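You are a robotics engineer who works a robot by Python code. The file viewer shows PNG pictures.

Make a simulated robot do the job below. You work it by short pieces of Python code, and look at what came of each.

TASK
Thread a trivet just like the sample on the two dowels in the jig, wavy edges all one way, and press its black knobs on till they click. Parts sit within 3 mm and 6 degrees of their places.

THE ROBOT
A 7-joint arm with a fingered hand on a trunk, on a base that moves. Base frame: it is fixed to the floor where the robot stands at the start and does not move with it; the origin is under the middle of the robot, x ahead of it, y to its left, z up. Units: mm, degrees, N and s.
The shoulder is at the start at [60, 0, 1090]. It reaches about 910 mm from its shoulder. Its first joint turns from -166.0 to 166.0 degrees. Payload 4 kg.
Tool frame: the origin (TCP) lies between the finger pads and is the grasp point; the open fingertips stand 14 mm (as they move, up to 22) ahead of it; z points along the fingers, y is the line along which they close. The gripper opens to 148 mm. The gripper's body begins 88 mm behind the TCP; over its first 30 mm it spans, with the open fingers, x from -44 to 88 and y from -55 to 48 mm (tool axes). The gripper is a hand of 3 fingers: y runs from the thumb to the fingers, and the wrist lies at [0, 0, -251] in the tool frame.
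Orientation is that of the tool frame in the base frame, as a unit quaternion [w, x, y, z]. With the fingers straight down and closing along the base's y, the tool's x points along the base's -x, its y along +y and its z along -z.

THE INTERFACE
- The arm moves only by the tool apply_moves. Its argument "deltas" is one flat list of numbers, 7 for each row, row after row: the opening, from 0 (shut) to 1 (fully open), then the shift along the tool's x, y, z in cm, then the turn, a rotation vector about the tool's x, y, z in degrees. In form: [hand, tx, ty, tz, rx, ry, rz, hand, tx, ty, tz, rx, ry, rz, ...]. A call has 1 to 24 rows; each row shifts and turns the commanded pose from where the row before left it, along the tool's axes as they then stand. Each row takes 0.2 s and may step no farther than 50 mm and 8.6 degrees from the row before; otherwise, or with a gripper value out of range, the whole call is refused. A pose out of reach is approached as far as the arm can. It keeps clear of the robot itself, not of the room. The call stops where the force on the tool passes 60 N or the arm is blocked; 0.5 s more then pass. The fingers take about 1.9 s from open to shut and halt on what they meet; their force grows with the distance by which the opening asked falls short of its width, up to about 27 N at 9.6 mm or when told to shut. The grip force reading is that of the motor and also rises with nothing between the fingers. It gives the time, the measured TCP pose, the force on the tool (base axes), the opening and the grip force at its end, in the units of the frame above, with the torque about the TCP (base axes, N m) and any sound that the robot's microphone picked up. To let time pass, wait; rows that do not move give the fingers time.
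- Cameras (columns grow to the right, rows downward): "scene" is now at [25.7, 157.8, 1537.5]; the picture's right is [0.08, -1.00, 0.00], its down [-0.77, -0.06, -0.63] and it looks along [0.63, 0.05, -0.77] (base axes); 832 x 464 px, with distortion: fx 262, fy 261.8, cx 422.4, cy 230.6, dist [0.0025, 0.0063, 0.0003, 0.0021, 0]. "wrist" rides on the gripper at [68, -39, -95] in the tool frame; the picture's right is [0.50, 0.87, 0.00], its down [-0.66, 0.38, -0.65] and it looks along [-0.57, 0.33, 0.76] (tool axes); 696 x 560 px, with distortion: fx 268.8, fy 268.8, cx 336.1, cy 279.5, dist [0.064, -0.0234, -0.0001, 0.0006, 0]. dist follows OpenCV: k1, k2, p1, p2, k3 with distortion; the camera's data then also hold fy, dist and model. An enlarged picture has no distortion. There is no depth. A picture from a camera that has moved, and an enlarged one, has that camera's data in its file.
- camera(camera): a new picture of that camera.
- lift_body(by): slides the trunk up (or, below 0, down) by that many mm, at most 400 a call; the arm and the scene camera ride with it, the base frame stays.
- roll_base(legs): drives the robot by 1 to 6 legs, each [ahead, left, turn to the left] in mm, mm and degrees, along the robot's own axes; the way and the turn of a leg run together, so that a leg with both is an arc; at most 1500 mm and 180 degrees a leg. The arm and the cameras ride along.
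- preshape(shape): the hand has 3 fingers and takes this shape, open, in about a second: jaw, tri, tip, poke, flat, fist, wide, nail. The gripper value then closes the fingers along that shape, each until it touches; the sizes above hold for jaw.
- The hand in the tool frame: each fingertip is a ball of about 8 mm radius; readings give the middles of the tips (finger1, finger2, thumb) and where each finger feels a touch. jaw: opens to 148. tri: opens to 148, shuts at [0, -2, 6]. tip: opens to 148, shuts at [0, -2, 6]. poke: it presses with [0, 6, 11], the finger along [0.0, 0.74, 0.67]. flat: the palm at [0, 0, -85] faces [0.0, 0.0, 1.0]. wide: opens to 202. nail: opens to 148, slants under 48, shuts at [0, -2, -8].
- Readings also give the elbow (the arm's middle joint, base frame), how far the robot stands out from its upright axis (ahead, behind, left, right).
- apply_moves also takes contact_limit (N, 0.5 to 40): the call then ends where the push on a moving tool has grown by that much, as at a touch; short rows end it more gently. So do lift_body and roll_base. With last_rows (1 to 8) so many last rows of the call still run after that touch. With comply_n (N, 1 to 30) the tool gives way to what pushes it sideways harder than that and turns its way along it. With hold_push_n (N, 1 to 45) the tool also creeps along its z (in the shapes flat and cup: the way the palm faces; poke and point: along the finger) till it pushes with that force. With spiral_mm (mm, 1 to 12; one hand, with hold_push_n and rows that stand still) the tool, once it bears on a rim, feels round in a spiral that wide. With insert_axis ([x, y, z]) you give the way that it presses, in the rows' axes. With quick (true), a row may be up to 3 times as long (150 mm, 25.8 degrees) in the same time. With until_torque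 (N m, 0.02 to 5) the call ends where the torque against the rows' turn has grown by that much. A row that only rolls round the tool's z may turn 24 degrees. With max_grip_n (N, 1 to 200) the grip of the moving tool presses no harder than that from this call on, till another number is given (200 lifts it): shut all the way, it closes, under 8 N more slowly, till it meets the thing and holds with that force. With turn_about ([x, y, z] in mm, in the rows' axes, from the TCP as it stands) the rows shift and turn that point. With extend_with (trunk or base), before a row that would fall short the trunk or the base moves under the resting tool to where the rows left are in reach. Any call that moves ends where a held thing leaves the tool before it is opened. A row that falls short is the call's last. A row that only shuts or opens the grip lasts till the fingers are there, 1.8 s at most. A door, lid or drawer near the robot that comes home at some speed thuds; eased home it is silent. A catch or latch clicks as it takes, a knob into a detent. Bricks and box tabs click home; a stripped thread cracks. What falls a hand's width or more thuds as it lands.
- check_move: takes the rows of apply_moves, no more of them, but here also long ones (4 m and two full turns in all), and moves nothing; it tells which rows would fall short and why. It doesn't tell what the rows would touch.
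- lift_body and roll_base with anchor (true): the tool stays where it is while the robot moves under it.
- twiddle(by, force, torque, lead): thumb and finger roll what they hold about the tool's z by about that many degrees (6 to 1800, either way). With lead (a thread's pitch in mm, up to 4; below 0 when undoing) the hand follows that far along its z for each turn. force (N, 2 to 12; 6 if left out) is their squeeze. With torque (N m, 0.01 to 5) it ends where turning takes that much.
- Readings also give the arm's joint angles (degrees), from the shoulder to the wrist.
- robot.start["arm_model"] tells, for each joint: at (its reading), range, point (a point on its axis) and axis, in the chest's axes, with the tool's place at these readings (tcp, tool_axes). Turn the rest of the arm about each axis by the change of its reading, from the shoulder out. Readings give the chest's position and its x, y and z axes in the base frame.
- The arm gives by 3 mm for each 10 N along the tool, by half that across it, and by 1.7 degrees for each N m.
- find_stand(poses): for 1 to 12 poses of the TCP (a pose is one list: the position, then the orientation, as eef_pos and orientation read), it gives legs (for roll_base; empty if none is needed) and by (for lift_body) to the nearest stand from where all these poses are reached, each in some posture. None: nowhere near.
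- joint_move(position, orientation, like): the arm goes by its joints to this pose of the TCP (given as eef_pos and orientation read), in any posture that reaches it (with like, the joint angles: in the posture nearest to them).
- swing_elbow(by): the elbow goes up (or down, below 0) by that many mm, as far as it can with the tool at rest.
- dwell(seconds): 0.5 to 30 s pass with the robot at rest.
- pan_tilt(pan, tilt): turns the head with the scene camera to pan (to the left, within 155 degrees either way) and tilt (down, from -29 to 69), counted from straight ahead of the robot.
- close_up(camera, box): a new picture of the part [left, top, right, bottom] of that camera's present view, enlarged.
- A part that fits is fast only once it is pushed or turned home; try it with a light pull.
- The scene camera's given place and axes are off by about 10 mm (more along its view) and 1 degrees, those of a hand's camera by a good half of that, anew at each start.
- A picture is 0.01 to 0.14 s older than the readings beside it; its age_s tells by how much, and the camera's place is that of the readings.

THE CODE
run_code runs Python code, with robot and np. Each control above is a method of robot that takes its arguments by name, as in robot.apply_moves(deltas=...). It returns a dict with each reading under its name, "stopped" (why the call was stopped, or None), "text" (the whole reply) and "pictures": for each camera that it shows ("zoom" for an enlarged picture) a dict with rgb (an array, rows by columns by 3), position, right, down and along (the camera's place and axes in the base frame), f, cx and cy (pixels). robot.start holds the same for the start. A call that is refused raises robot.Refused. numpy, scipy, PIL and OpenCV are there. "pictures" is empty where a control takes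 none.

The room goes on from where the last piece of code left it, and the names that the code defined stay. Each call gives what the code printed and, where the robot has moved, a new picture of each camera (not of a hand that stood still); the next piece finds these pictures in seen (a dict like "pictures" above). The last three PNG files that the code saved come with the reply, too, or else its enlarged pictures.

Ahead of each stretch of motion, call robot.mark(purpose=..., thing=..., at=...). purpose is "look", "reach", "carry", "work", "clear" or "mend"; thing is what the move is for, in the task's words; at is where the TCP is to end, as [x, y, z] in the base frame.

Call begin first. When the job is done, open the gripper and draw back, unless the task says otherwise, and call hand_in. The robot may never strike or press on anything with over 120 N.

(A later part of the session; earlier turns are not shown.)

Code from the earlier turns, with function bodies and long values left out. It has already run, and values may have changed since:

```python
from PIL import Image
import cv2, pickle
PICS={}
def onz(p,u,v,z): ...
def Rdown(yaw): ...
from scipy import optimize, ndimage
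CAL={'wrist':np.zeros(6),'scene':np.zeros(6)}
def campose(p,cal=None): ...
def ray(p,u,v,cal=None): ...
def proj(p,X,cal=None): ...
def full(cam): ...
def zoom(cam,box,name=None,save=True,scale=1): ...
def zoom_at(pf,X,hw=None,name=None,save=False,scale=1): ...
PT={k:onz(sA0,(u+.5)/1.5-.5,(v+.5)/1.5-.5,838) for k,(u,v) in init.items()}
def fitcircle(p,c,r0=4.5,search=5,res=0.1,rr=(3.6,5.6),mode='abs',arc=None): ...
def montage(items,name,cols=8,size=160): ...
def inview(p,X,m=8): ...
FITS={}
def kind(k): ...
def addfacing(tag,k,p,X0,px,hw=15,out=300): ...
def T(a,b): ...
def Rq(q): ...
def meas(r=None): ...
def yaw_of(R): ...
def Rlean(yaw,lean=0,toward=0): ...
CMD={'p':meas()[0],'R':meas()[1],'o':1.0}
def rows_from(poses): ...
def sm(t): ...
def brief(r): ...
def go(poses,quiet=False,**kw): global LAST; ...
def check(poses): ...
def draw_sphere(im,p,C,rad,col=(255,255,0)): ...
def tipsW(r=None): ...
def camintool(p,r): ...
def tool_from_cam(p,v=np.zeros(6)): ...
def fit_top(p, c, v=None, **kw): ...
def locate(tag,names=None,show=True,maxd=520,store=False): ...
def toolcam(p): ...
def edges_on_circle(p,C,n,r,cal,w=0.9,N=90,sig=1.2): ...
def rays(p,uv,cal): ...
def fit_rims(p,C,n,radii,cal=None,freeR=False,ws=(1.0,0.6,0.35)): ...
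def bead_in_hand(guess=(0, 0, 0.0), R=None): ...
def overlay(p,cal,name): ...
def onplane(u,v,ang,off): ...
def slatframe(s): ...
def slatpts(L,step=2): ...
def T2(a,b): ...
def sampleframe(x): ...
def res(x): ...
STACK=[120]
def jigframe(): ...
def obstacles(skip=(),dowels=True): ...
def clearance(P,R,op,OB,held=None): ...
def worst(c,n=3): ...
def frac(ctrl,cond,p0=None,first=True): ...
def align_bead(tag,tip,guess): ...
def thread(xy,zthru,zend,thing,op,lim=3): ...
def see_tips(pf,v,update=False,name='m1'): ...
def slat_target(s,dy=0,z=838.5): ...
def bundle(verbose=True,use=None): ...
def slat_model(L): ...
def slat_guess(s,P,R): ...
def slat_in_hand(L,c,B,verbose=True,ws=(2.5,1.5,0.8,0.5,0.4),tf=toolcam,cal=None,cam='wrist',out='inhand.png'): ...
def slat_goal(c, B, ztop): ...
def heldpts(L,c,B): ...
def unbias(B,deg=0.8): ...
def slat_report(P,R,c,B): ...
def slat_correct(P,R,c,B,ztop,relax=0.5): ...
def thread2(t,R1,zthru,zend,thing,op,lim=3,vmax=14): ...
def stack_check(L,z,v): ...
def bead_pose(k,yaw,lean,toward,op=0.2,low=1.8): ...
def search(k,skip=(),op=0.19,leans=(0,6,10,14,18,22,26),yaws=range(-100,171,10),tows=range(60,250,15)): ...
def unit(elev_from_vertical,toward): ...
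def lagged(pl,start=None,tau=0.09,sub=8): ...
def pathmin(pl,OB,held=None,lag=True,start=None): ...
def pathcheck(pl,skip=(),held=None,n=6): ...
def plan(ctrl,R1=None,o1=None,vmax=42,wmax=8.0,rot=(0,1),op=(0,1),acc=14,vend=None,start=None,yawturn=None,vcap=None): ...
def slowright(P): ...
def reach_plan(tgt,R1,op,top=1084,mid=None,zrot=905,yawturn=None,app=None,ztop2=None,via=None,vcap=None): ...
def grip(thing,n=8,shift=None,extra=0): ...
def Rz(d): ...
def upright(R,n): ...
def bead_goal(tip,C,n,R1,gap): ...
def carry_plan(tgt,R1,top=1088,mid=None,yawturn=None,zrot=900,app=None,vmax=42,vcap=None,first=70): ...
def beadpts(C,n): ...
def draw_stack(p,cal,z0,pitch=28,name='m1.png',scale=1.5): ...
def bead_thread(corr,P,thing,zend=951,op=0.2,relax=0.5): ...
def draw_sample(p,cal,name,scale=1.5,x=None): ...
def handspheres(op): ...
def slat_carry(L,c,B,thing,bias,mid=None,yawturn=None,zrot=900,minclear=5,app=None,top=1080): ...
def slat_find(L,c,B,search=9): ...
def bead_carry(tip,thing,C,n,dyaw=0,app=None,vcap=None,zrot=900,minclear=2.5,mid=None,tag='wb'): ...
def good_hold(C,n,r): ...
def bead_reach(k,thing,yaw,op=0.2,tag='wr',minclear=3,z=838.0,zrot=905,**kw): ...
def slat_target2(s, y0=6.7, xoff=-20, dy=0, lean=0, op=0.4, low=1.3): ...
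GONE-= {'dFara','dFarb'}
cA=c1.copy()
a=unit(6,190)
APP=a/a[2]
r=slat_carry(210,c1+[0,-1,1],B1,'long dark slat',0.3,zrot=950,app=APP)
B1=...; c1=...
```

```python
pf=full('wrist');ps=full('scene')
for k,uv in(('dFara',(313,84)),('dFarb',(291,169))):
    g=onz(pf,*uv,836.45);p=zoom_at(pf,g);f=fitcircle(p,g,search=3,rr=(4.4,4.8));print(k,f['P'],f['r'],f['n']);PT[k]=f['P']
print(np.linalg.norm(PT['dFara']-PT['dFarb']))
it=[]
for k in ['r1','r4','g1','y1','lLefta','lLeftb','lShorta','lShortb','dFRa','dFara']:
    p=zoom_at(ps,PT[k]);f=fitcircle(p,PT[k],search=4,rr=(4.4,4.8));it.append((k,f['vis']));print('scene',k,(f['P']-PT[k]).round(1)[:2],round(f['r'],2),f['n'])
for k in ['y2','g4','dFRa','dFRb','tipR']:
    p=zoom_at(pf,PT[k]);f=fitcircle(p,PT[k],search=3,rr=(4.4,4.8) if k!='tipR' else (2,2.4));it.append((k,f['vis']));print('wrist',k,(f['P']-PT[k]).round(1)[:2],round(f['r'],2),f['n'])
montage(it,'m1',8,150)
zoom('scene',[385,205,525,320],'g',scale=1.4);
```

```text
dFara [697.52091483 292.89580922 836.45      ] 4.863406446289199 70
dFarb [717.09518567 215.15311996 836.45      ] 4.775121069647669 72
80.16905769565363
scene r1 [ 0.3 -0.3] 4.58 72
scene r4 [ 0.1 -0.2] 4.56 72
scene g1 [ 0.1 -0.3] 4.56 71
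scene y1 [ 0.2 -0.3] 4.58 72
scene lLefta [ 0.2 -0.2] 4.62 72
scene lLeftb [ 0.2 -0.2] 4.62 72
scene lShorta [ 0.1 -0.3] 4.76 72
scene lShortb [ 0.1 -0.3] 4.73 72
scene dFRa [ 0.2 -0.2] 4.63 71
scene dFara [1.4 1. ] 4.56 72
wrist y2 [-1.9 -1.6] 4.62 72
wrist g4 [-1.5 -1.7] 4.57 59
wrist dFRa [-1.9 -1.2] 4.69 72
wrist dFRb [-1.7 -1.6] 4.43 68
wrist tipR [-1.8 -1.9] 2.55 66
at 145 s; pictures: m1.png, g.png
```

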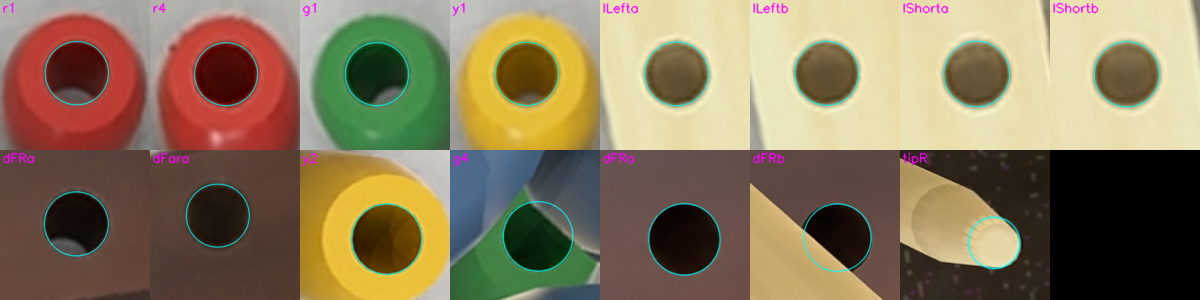

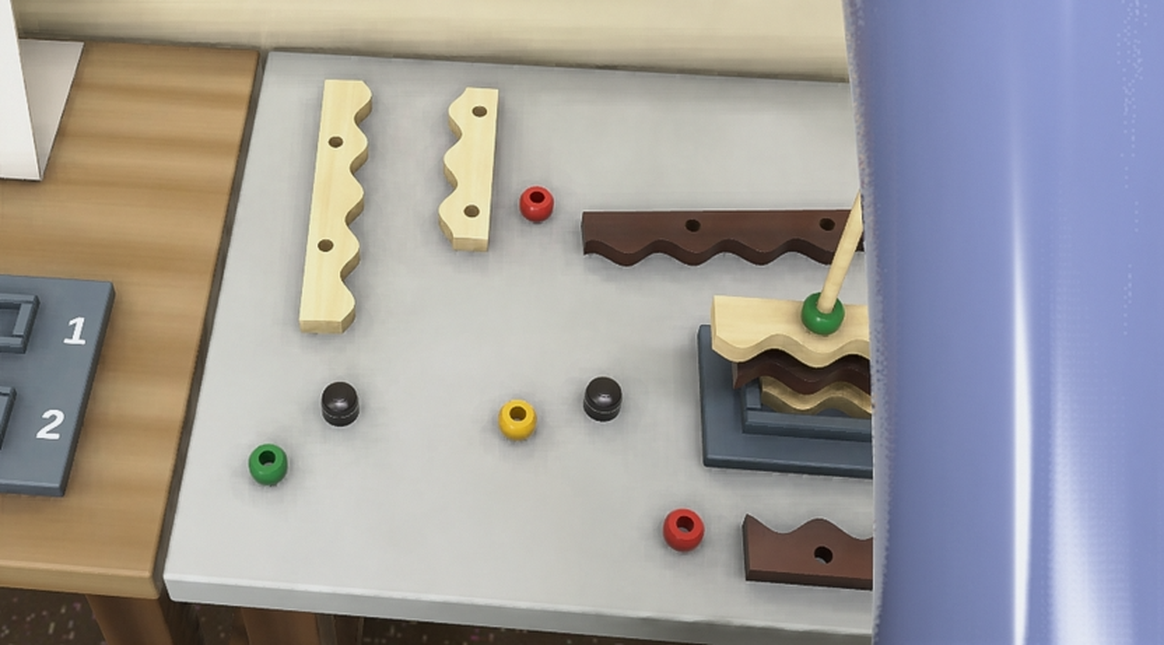

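```python
for k in('dFara','dFarb'):PT[k]=PT[k]+[1.6,1.35,0]
GONE-={'dFara','dFarb'}
for k in [k for k in FITS if k[1] in('dFara','dFarb')]:FITS.pop(k)
CMD['o']=0.0
def slat_targetA(s,dy=-60,off=11,z=837.7):
    c,e,w=slatframe(s);wa=np.degrees(np.arctan2(w[1],w[0]))%360
    T_=c+off*w;T_[2]=z
    return T_,Rdown(wa-180+dy),w
P1,R1,wv=slat_targetA('dFar');OB=obstacles()
for op in(0.34,0.37,0.4):print(op,worst(clearance(P1,R1,op,OB),4))
t=P1+[-0.3,-0.3,0.5]
hov=t+[0,0,22]
ctrl=[[t[0],t[1],990],[t[0],t[1],900],hov]
pl=plan(ctrl,R1,0.38,rot=(0,0.8),op=(0,0.5),vend=7);b=pathcheck(pl);check(pl)
robot.mark(purpose='mend',thing='long dark slat',at=list(P1))
r=go(pl)
pf,v,P,R=locate('wg',show=False)
c0,B0=slat_guess('dFar',P,R);print(c0.round(2),B0[:,0].round(4));c1,B1=slat_in_hand(210,c0,B0)
```

```text
0.34 [('fing-dFar', 2.1), ('palm-stack', 32.3), ('fing-stack', 48.8), ('wrist-dowel', 55.5)]
0.37 [('fing-dFar', 2.3), ('palm-stack', 32.3), ('fing-stack', 48.7), ('wrist-dowel', 55.5)]
0.4 [('fing-dFar', 2.9), ('palm-stack', 32.3), ('fing-stack', 46.5), ('wrist-dowel', 55.5)]
11 rows; clearance [('fing-dFar', 12.4, 'z860'), ('palm-dowel', 33.1, 'z946'), ('wall', 40.9, '~z1051'), ('fing-stack', 44.6, '~z860'), ('fing-dowel', 53.8, 'z977'), ('wrist-dowel', 58.4, 'z872')]
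11 rows: every row is in reach
fingertips at the last pose, as now bent (base frame): [[707.0, 257.0, 852.0], [695.0, 244.0, 852.0], [691.0, 262.0, 852.0]]
t 148.1 stop: None pos [699.6 252.1 857. ] yaw -45.7 err [ 1.7 -0.3 -3.2] [ 0.19 -0.17  0.17] F [-0.6, 0.1, 0.4] gap 54.6 gf 0.1
   tips [[31.2, 17.8, 7.0], [-30.7, 18.1, 6.1], [0.2, -36.0, 5.9]] j [-21.2, 42.8, -31.0, 100.6, 30.0, 44.8, 31.7] elbow [452.7, 294.6, 1315.5] chest z 1090.2
   > joints allow a turn about the tool's z of: [160.0, -270.0]
wg n 2 res {'dFara': 0.06, 'dFarb': 0.07} v [ 0.89 -0.93 -1.23 -0.01 -0.03  0.12]
   vision tcp [699.6  252.53 858.16] yaw -45.88 tilt [0.31 0.31] cmd-vis [-1.66 -0.14  2.04] read-vis [-0.   -0.43 -1.16]
[ 8.49  4.44 21.77] [ 0.4998 -0.8662  0.0039]
slat c [ 8.63  4.41 21.66] along [ 0.4999 -0.8661  0.002 ] up [-0.21 -0.26 -0.  ] med 0.092 n [67, 71, 124, 132, 20]
at 148 s; pictures: scene, wrist, inhand.png
```

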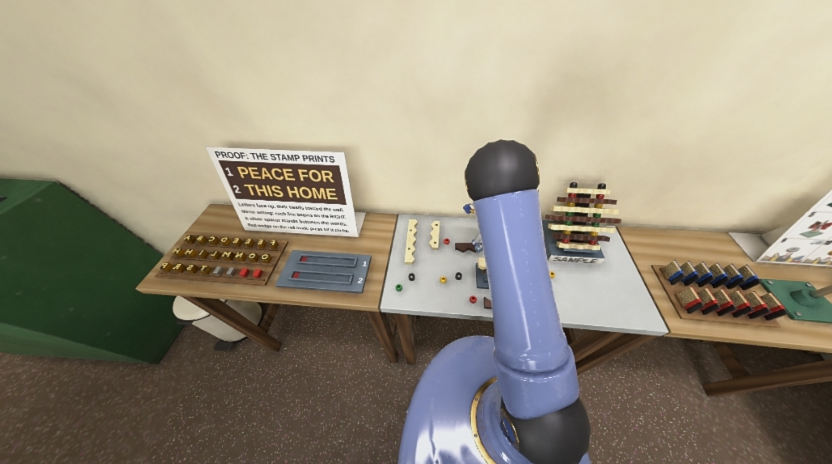

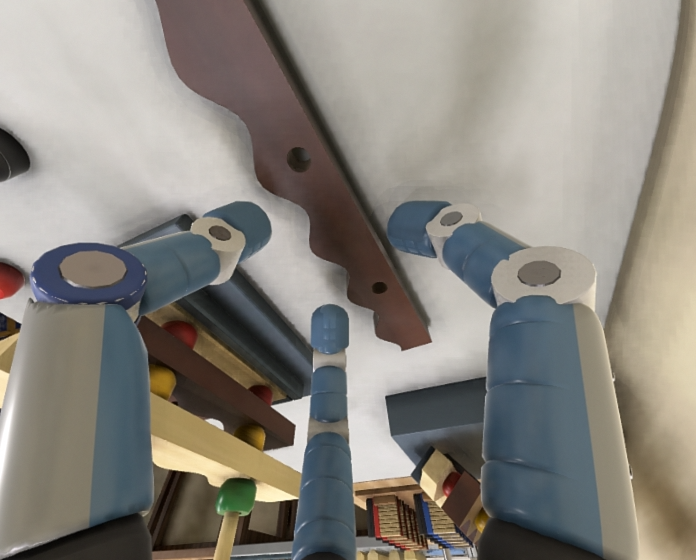

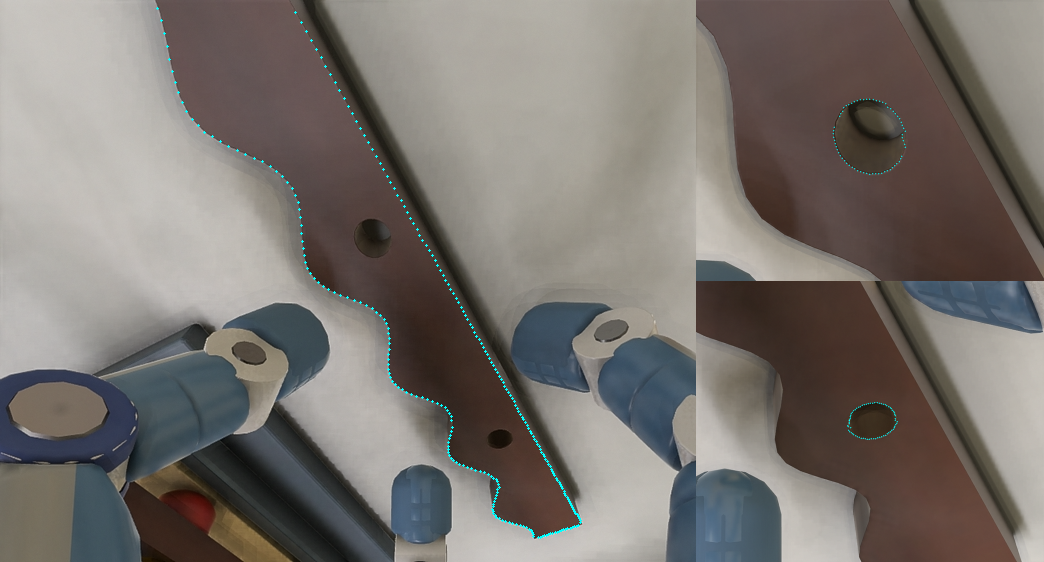

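```python
CMD['p']=CMD['p']-np.array([-0.7,-1.1,1.7])
t=CMD['p']+(P1-P)+[0.15,0,0]
r=go(plan([[t[0],t[1],t[2]+10],t],None,0.38,vmax=10,acc=4),quiet=True)
pf,v,P,R=locate('wh',show=False);print('tcp - wanted',(P-P1).round(2),r['force'])
def closeA(thing,wv,n=12,d=4.7,fix=(0,0,0)):
    p0=CMD['p'].copy();R=CMD['R'];fix=np.array(fix)
    rows=[(p0+(fix-wv*d)*s,R,o) for s,o in((0.4,0.35),(0.8,0.31),(1,0.28),(1,0.27))]+[(p0+fix-wv*d,R,0.0)]*3
    return go(rows,max_grip_n=n)
r=closeA('long dark slat',wv,fix=(P1-P)*[1,1,0]);GONE.update(['dFara','dFarb'])
c1,B1=slat_find(210,np.array([4.9,2.8,1.]),B1,6)
```

```text
wh n 3 res {'dFRa': 0.06, 'dFara': 0.07, 'dFarb': 0.33} v [ 1.97 -1.09 -0.95  0.06 -0.28  0.35]
   vision tcp [697.92 254.1  837.3 ] yaw -46.22 tilt [0.2 0.3] cmd-vis [-0.49 -0.45  0.74] read-vis [ 0.28  0.8  -0.6 ]
tcp - wanted [-0.32  1.41 -0.4 ] [-0.2, 0.0, -0.5]
t 151.5 stop: None pos [702.3 255.3 838.4] yaw -45.7 err [-0.   1.9  0.4] [ 0.24 -0.28  0.17] F [0.0, 0.3, 0.0] gap 34.4 gf 8.2
   tips [[19.4, 11.6, 4.8], [-19.0, 9.4, 4.0], [0.4, -22.3, 3.4]] j [-20.1, 45.3, -29.5, 100.0, 31.2, 42.8, 31.1] elbow [458.0, 295.9, 1301.6] chest z 1090.1
   > mean force: [-0.04, 0.12, 0.18]
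   > touch: [[13.8, 8.4, 4.4], [-13.6, 10.4, 3.8], [3.5, -16.4, 5.7]]
   > joints allow a turn about the tool's z of: [160.0, -270.0]
holes [ 26.7 -31.9   1.1] [-14.3  37.3   0.9] 80.4
slat c [6.3  2.83 0.77] along [ 0.5124 -0.8587  0.0011] up [ 0.71  0.35 -0.  ] med 0.095 n [68, 71, 116, 98, 20]
at 152 s; pictures: scene, wrist, inhand.png
```

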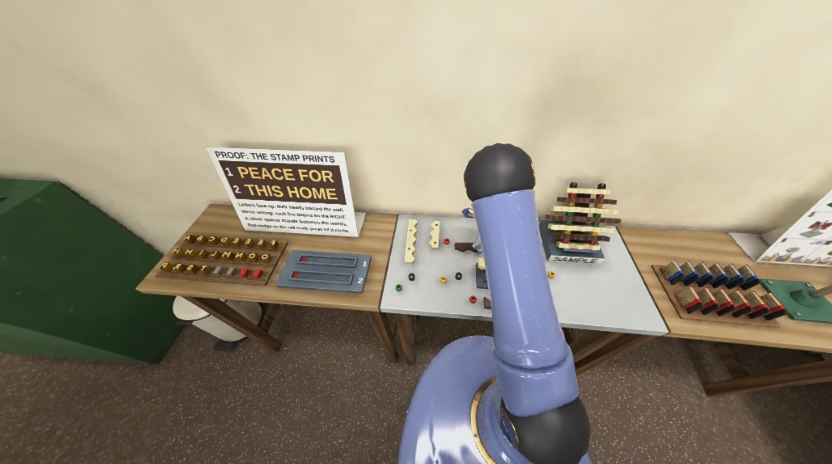

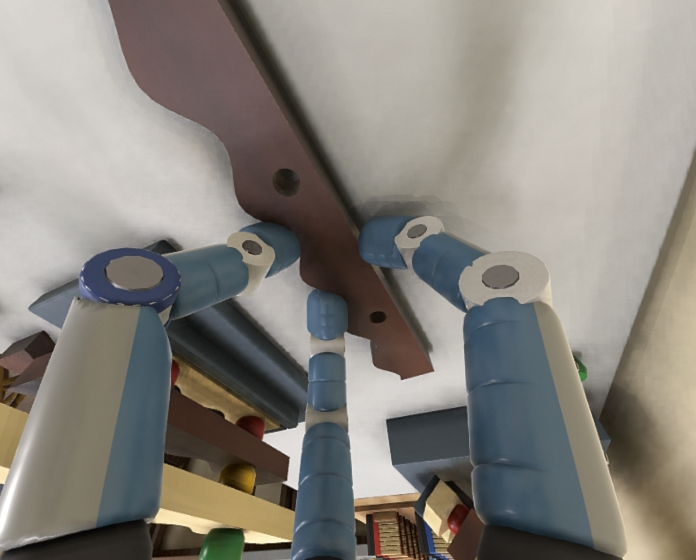

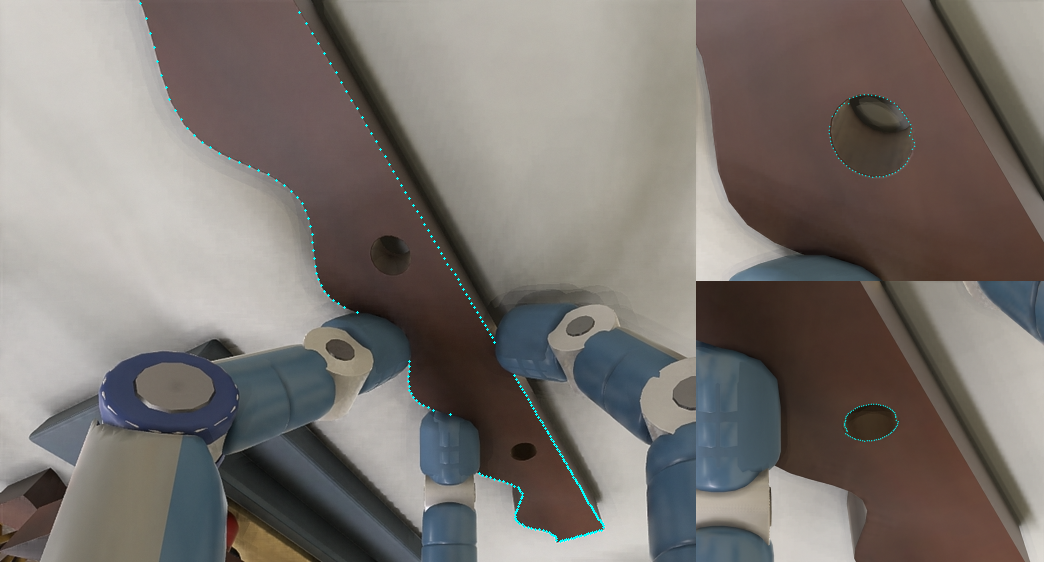

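```python
cA=c1.copy()
r=go([(CMD['p'],CMD['R'],0.0)]*2)
c1,B1=slat_find(210,c1,B1,4)
def unbias(B,deg=0.0): return B
if np.linalg.norm(c1-cA)<1.2 and r['finger_force']>9 and c1[2]<1.8:
    r=slat_carry(210,c1,B1,'long dark slat',0.0,zrot=950)
    if r and not r['stopped']:
        pf,v,P,R=locate('wi',show=False)
        c1,B1=slat_find(210,c1,B1);slat_report(P,R,c1,B1)
```

```text
t 152.0 stop: None pos [702.2 255.3 838.4] yaw -45.7 err [-0.1  1.9  0.4] [ 0.24 -0.28  0.17] F [-0.8, 1.1, -0.1] gap 34.5 gf 8.0
   tips [[19.4, 11.6, 4.8], [-19.0, 9.4, 4.0], [0.4, -22.3, 3.4]] j [-20.2, 45.3, -29.5, 100.0, 31.2, 42.8, 31.1] elbow [458.0, 295.9, 1301.6] chest z 1090.1
   > mean force: [0.28, 0.2, 0.21]
   > touch: [[14.9, 6.9, 4.4], [-13.1, 9.7, 4.5], [3.4, -17.4, 5.4]]
   > joints allow a turn about the tool's z of: [160.0, -270.0]
holes [ 26.8 -31.8   0.8] [-14.1  37.2   0.7] 80.2
slat c [6.32 2.85 0.71] along [ 0.5114 -0.8594  0.0009] up [ 0.6  0.3 -0. ] med 0.102 n [67, 71, 116, 98, 20]
at 152 s; pictures: scene, wrist, inhand.png
```

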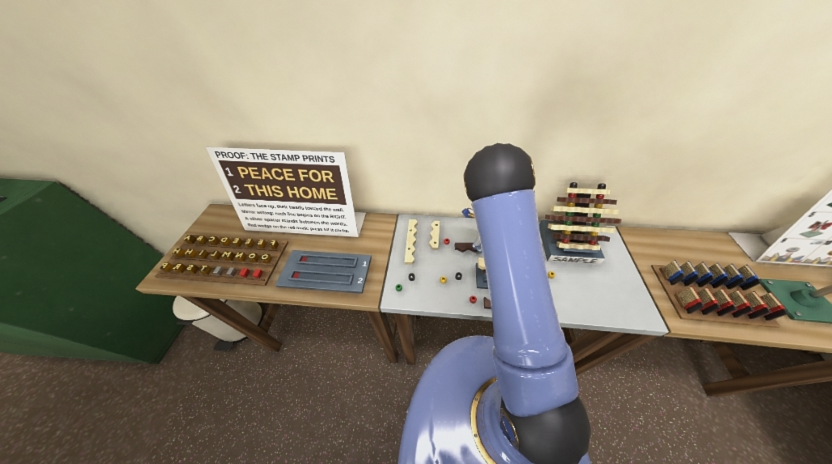

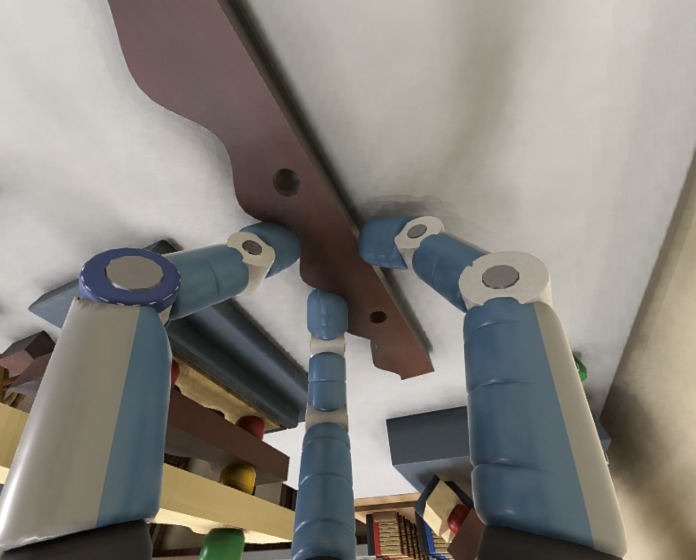

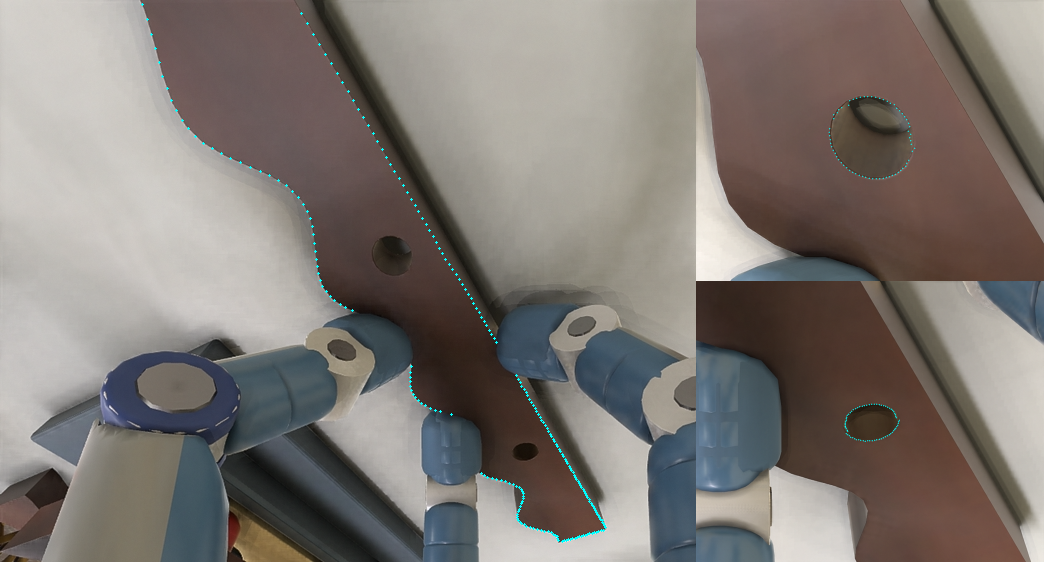

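```python
r=slat_carry(210,c1,B1,'long dark slat',0.0,zrot=950)
if r and not r['stopped']:
    pf,v,P,R=locate('wi',show=False)
    c1,B1=slat_find(210,c1,B1);slat_report(P,R,c1,B1)
```

```text
15 rows; clearance [('held-dowel', 7.2, 'z1047'), ('held-r4', 20.8, 'z840'), ('fing-dowel', 22.2, 'z1047'), ('palm-stack', 36.2, '~z838'), ('fing-jig', 37.6, '~z838'), ('palm-dowel', 43.2, '~z933')]
t 155.5 stop: None pos [ 599.  186. 1047.] yaw -49.6 err [-1.  -0.3 -0.2] [ 0.15 -0.21  0.23] F [0.6, 0.0, -0.9] gap 34.1 gf 11.8
   tips [[19.4, 11.6, 4.8], [-18.1, 9.5, 4.5], [0.1, -21.3, 3.4]] j [-30.4, 7.2, -43.0, 113.5, 6.0, 60.6, 45.1] elbow [294.0, 203.8, 1421.9] chest z 1090.2
   > touch: [[16.1, 8.1, 5.0], [-12.1, 8.8, 4.8], [2.2, -17.0, 4.0]]
   > joints allow a turn about the tool's z of: [180.0, -220.0]
wi n 2 res {'g4': 0.02, 'dFRa': 0.04} v [ 1.03  1.46  1.16 -0.07  0.19 -0.28]
   vision tcp [ 598.55  184.57 1047.34] yaw -49.19 tilt [0.8 0.4] cmd-vis [ 1.44  1.75 -0.11] read-vis [ 0.45  1.43 -0.34]
holes [ 26.9 -31.7   0.8] [-14.2  37.8   0.7] 80.8
slat c [6.55 2.91 0.38] along [ 0.5074 -0.8617  0.0085] up [ 1.25  0.17 -0.  ] med 0.094 n [67, 71, 116, 94, 19]
   tipL tip - hole bottom [ 2.93  0.65 -7.05]
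   tipR tip - hole bottom [ 1.68  0.43 -7.44]
   slat tilt (x,y) [0.25 0.28]
at 155 s; pictures: scene, wrist, inhand.png
```

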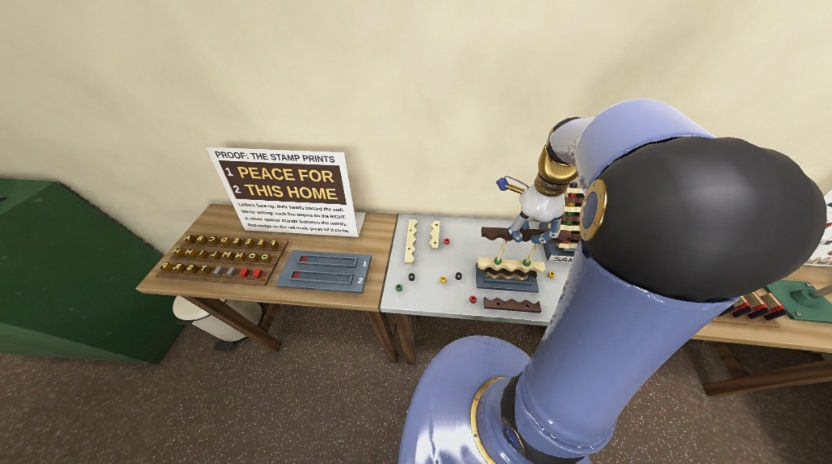

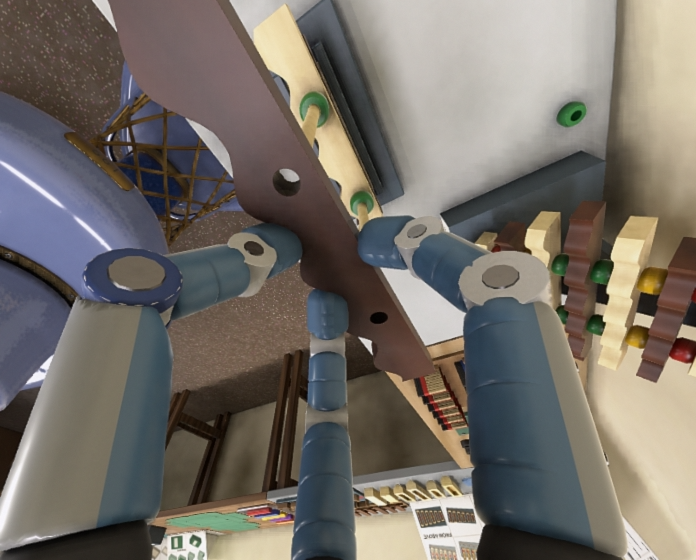

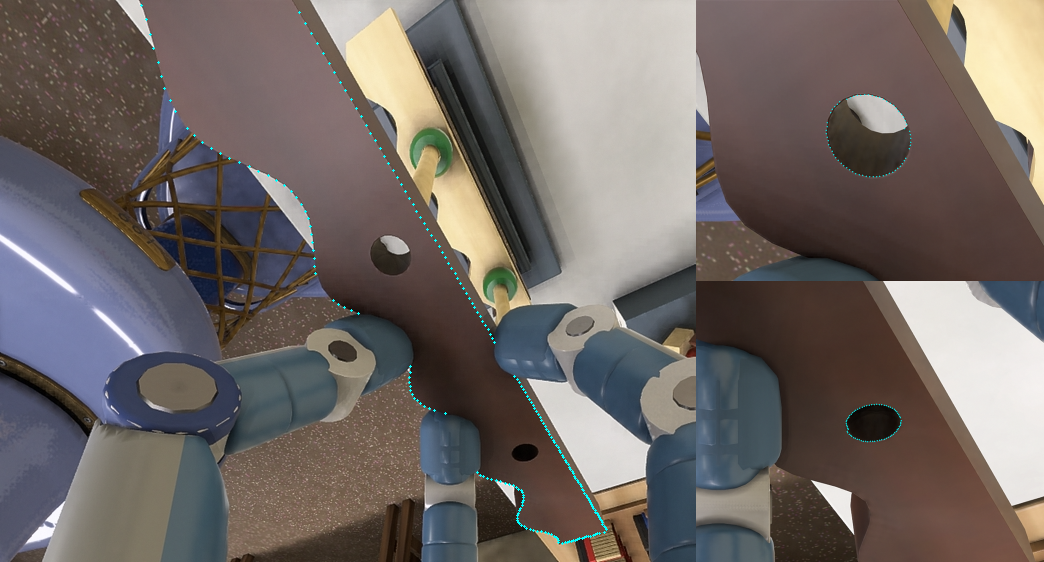

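```python
def shaft_obs(pf,k,zlo,zhi,cal=None,w=2.6):
    o,_=campose(pf,cal);A=PT[k];d=(A-o)*[1,1,0];d/=np.linalg.norm(d);n=np.array([-d[1],d[0],0]);out=[];vis=[]
    H,W=pf['rgb'].shape[:2];z=zlo
    while z<zhi-3:
        if not inview(pf,[A[0],A[1],z],6):z+=6;continue
        u0=proj(pf,[A[0],A[1],z])[0];z2=z
        while z2<zhi and np.abs(proj(pf,[A[0],A[1],z2+1.5])[0]-u0).max()<55:z2+=1.5
        if z2==z:break
        p=zoom_at(pf,[A[0],A[1],(z+z2)/2]);im=cv2.GaussianBlur(p['rgb'].astype(np.float32),(0,0),1.2);vi=p['rgb'].copy();cnt=0
        for zz in np.arange(z,z2,1.5):
            ts=np.arange(-4-w,4+w+1e-6,0.04);uv=proj(p,np.array([A[0],A[1],zz])+ts[:,None]*n,cal).astype(np.float32)
            if uv.min()<2 or uv[:,0].max()>p['rgb'].shape[1]-3 or uv[:,1].max()>p['rgb'].shape[0]-3:continue
            s=cv2.remap(im,uv[None,:,0],uv[None,:,1],cv2.INTER_LINEAR)[0];g=np.linalg.norm(ndimage.gaussian_filter1d(s,2,axis=0,order=1,mode='nearest'),axis=1)
            best=(0,)
            for dk in range(190,208):
                sc=np.minimum(g[:-dk],g[dk:])+0.1*(g[:-dk]+g[dk:]);i=sc.argmax()
                if sc[i]>best[0]:best=(sc[i],i,i+dk)
            _,i,j=best;col=s[i+15:j-15];m=col.mean(0)
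            if min(g[i],g[j])>0.7 and m[0]>m[1]>m[2] and m[0]-m[2]>30 and m[1]>0.8*m[0] and m[2]>0.42*m[0] and np.abs(np.diff(col[::8],axis=0)).max()<22:
                out.append((k,uv[i],uv[j],{a:b for a,b in p.items() if a!='rgb'}));cnt+=1
                for q in(uv[i],uv[j]):cv2.circle(vi,(int(q[0]),int(q[1])),3,(255,0,255),-1)
        if cnt:vis.append((k,vi))
        z=z2
    return out,vis
def locate2(tag,names,zlo,zhi=1020,cmdprior=True):
    pf=full('wrist');PICS[tag]=pf;obs=[];items=[]
    for k in names:
        if not inview(pf,PT[k],12):continue
        p=zoom_at(pf,PT[k]);f=fitcircle(p,PT[k],search=3,rr=(4.4,4.8));good=abs(f['r']-4.62)<0.18 and f['n']>=62
        items.append(('%s %.2f %s'%(k,f['r'],'' if good else 'X'),f['vis']))
        if good:f['p']={a:b for a,b in p.items() if a!='rgb'};obs.append((k,f))
    S=[]
    for k in('tipL','tipR'):
        s,vi=shaft_obs(pf,k,zlo,zhi);S+=s;items+=vi
    cnt={k:sum(1 for s in S if s[0]==k) for k in('tipL','tipR')}
    def sres(v):
        cal={'wrist':CAL['wrist']+v};out=[]
        for k,a,b,p in S:
            o,d1=ray(p,*a,cal);_,d2=ray(p,*b,cal);d1=d1[:2]/np.linalg.norm(d1[:2]);d2=d2[:2]/np.linalg.norm(d2[:2]);m=d1+d2;m/=np.linalg.norm(m);q=PT[k][:2]-o[:2]
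            out.append(m[0]*q[1]-m[1]*q[0])
        return np.array(out)
    def lres(v):
        return [(proj(f['p'],PT[k],{'wrist':CAL['wrist']+v})[0]-f['uv'])/f['p']['f']*np.linalg.norm(PT[k]-f['p']['position']) for k,f in obs]
    ww=np.array([0.15*np.sqrt(cnt[s[0]]) for s in S])
    def res(v):
        out=[e/0.15 for e in lres(v)]+[sres(v)/ww if S else []]+[v/np.array([.8,.8,.8,.08,.08,.08])]
        if cmdprior:out.append((tool_from_cam(pf,v)[0]-(meas()[0]))/0.9)
        return np.concatenate(out)
    o=optimize.least_squares(res,np.zeros(6),loss='soft_l1',f_scale=2);v=o.x;sd=np.sqrt(np.diag(np.linalg.inv(o.jac.T@o.jac)))
    if items:montage(items,'loc',6,200)
    P,R=tool_from_cam(pf,v);e=sres(v)
    print(tag,'marks',{k:round(float(np.linalg.norm(x)),2) for (k,f),x in zip(obs,lres(v))},'shaft pts',cnt,'shaft res',{k:(round(float(np.mean([x for x,s in zip(e,S) if s[0]==k])),2),round(float(np.std([x for x,s in zip(e,S) if s[0]==k])),2)) for k in cnt if cnt[k]},'v',v.round(2),'sd',sd[:3].round(2))
    print('   vision tcp',P.round(2),'yaw %.2f'%yaw_of(R),'cmd-vis',(CMD['p']-P).round(2),'read-vis',(meas()[0]-P).round(2))
    return pf,v,P,R
pf,v,P,R=locate2('wi2',['g4'],921)
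slat_report(P,R,c1,B1)
zoom('scene',[465,195,565,285],'g',scale=1.3);
```

```text
wi2 marks {'g4': 0.06} shaft pts {'tipL': 37, 'tipR': 15} shaft res {'tipL': (-0.15, 0.19), 'tipR': (0.25, 0.09)} v [ 1.49 -0.04  0.56 -0.07 -0.03  0.04] sd [0.28 0.42 0.39]
   vision tcp [ 599.08  186.02 1046.83] yaw -49.57 cmd-vis [0.91 0.3  0.41] read-vis [-0.08 -0.02  0.17]
   tipL tip - hole bottom [ 2.12 -0.79 -6.53]
   tipR tip - hole bottom [ 1.39 -0.92 -6.94]
   slat tilt (x,y) [0.22 0.29]
at 155 s; pictures: loc.png, g.png
```

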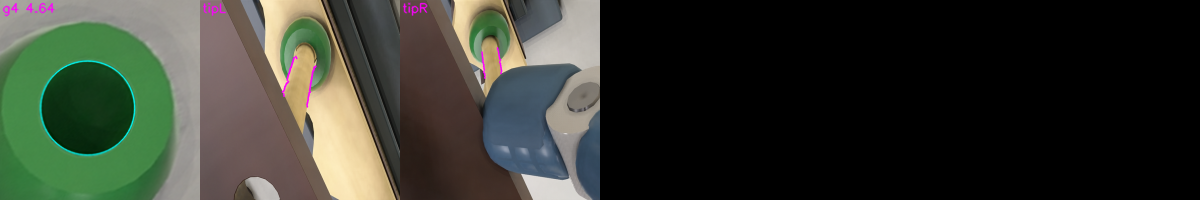

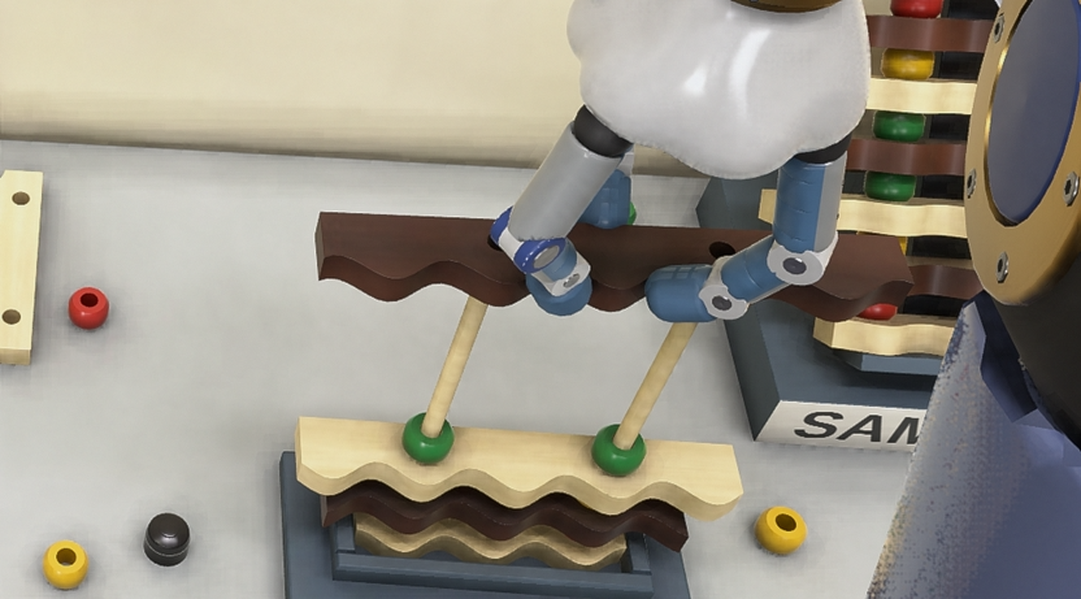

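```python
OFFD=np.array([-0.3,0.8,0.0])
t,R1=slat_correct(P,R,c1,B1,1025.8+14+2.5,relax=0.35)
r=go(plan([t],R1,vmax=5,acc=3))
pf,v,P,R=locate2('wj',['g4'],921)
c1,B1=slat_in_hand(210,c1,B1);slat_report(P,R,c1,B1)
def hole_view(pf,v,k='tipL',name='g'):
    p=zoom_at(pf,PT[k]+[0,0,8],hw=40);im=p['rgb'].copy();cal={'wrist':CAL['wrist']+v};a=np.linspace(0,2*np.pi,40)
    for r_,z in((2.2,0),(4,-4)):
        uv=proj(p,np.c_[PT[k][0]+r_*np.cos(a),PT[k][1]+r_*np.sin(a),PT[k][2]+z+0*a],cal)
        for u,w_ in uv:cv2.circle(im,(int(u*16),int(w_*16)),12,(255,0,255),-1,cv2.LINE_AA,4)
    Image.fromarray(im).save(name+'.png')
hole_view(pf,v)
```

```text
t 156.4 stop: None pos [ 600.3  186.  1043.4] yaw -50.1 err [-0.9  0.4  0.6] [-0.17  0.12  0.24] F [1.1, -0.2, -1.4] gap 34.1 gf 12.1
   tips [[19.4, 11.6, 4.8], [-18.1, 9.5, 4.5], [0.1, -21.3, 3.4]] j [-30.0, 7.9, -43.0, 113.6, 6.6, 60.0, 44.9] elbow [299.6, 206.5, 1420.9] chest z 1090.2
   > touch: [[15.6, 8.2, 4.8], [-12.3, 9.5, 3.5], [3.2, -17.4, 4.1]]
   > joints allow a turn about the tool's z of: [180.0, -220.0]
wj marks {'g4': 0.08} shaft pts {'tipL': 33, 'tipR': 16} shaft res {'tipL': (-0.19, 0.21), 'tipR': (0.3, 0.1)} v [ 1.52 -0.68 -0.13 -0.07 -0.04  0.05] sd [0.29 0.45 0.38]
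   vision tcp [ 600.59  184.71 1042.96] yaw -50.00 cmd-vis [ 0.65  0.92 -0.17] read-vis [-0.29  1.29  0.44]
slat c [6.68 2.77 0.39] along [ 0.5063 -0.8623  0.0112] up [ 0.82 -0.26 -0.  ] med 0.110 n [68, 72, 114, 91, 20]
   tipL tip - hole bottom [ 0.19  0.32 -2.61]
   tipR tip - hole bottom [-0.03  0.28 -3.12]
   slat tilt (x,y) [-0.33  0.27]
at 156 s; pictures: scene, wrist, loc.png, inhand.png, g.png
```

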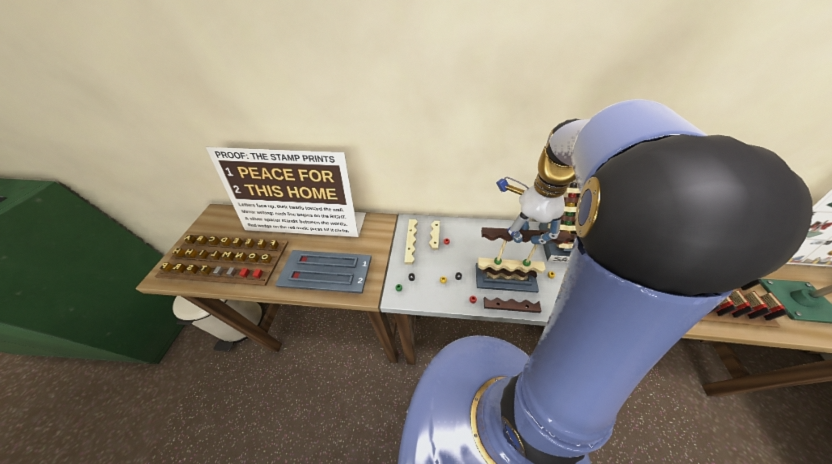

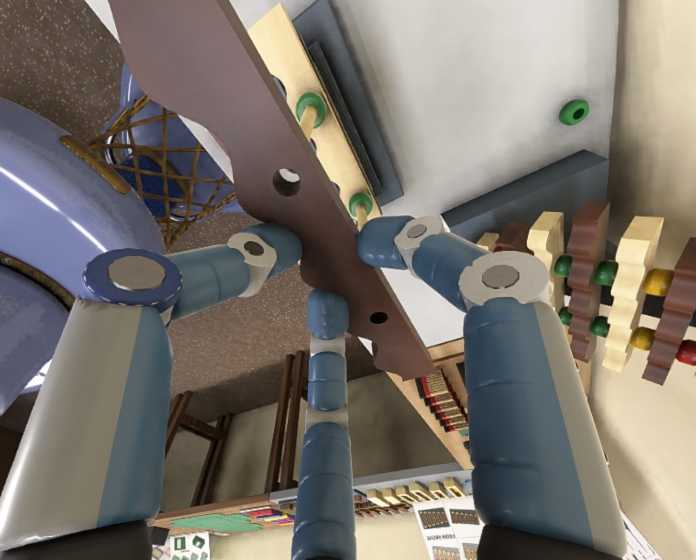

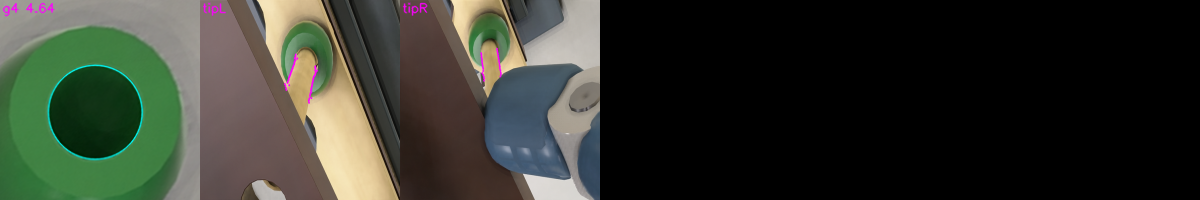

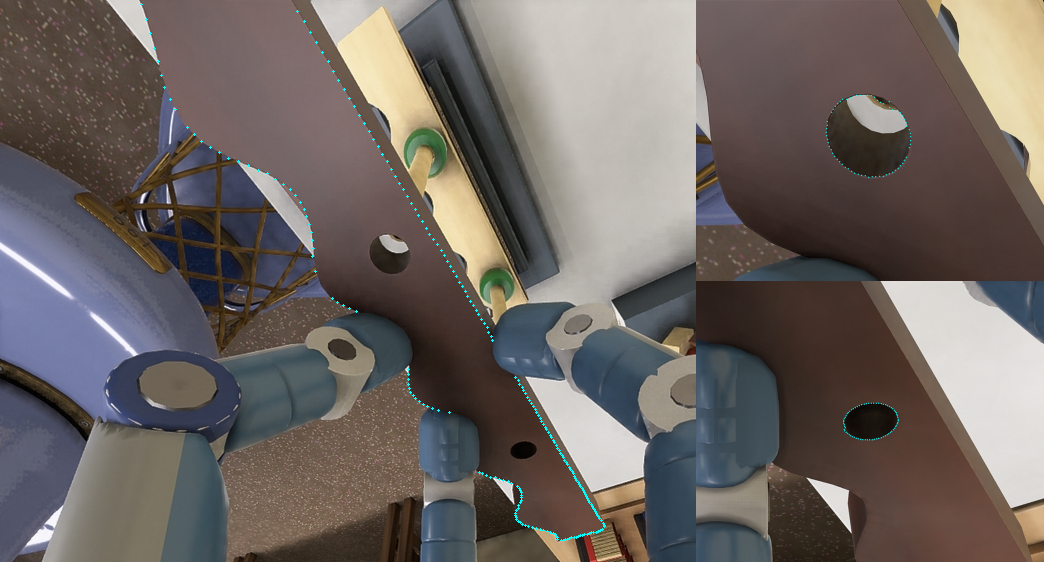

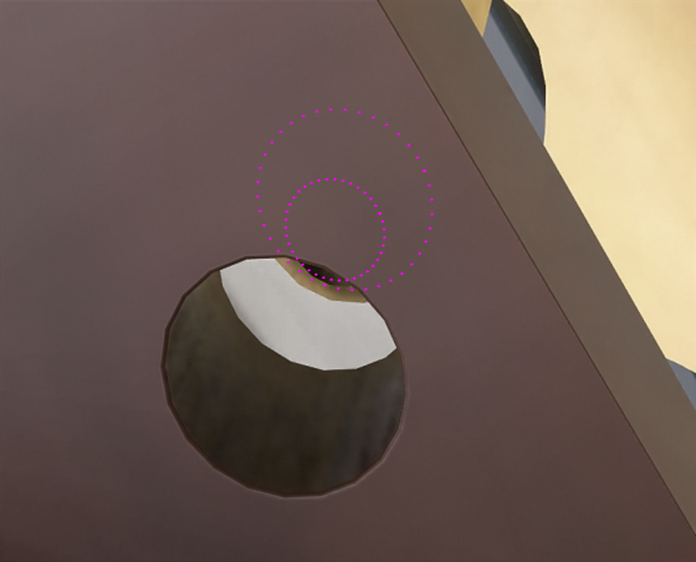

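```python
def openA(thing,d=5.0):
    cj,e,w=jigframe();p0=CMD['p'].copy();R=CMD['R']
    robot.mark(purpose='clear',thing=thing,at=list(p0+w*d))
    rows=[(p0,R,0.28)]+[(p0+w*d*s,R,o) for s,o in((0.35,0.32),(0.7,0.36),(1,0.39))]
    return go(rows)
t,R1=slat_correct(P,R,c1,B1,1025.8+14+2.5,relax=0.2);print((t-CMD['p']).round(2))
ok=thread2(t,R1,1020,948,'long dark slat',None,lim=4,vmax=12)
if ok:
    r=openA('long dark slat');STACK.append(210)
    pf,v,P,R=locate2('wk',['g4'],935)
    draw_stack(zoom('wrist',[140,0,520,400]),{'wrist':CAL['wrist']+v},848)
```

```text
[-0.04  0.23 -0.32]
through: F [0.6, 1.3, -0.1] z 1019.7
down: F [0.1, -0.4, -0.2] pos [599.9, 185.4, 945.4] None
t 161.8 stop: None pos [594.8 184.7 946. ] yaw -50.5 err [-1.5 -0.3 -2. ] [ 0.1  -0.01  0.05] F [0.1, -0.4, -0.4] gap 58.7 gf 0.1
   tips [[32.2, 18.5, 6.2], [-31.7, 19.1, 5.1], [-0.1, -37.1, 5.9]] j [-27.0, 18.2, -42.1, 122.6, 18.6, 44.6, 34.2] elbow [343.4, 238.5, 1400.0] chest z 1090.4
   > joints allow a turn about the tool's z of: [180.0, -220.0]
wk marks {} shaft pts {'tipL': 57, 'tipR': 56} shaft res {'tipL': (-0.01, 0.04), 'tipR': (0.06, 0.03)} v [ 0.68 -0.5  -0.09  0.01  0.02 -0.01] sd [0.17 0.48 0.51]
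   vision tcp [595.73 184.52 946.3 ] yaw -50.50 cmd-vis [0.54 0.53 1.7 ] read-vis [-0.93  0.18 -0.3 ]
at 162 s; pictures: scene, wrist, loc.png, m1.png
```

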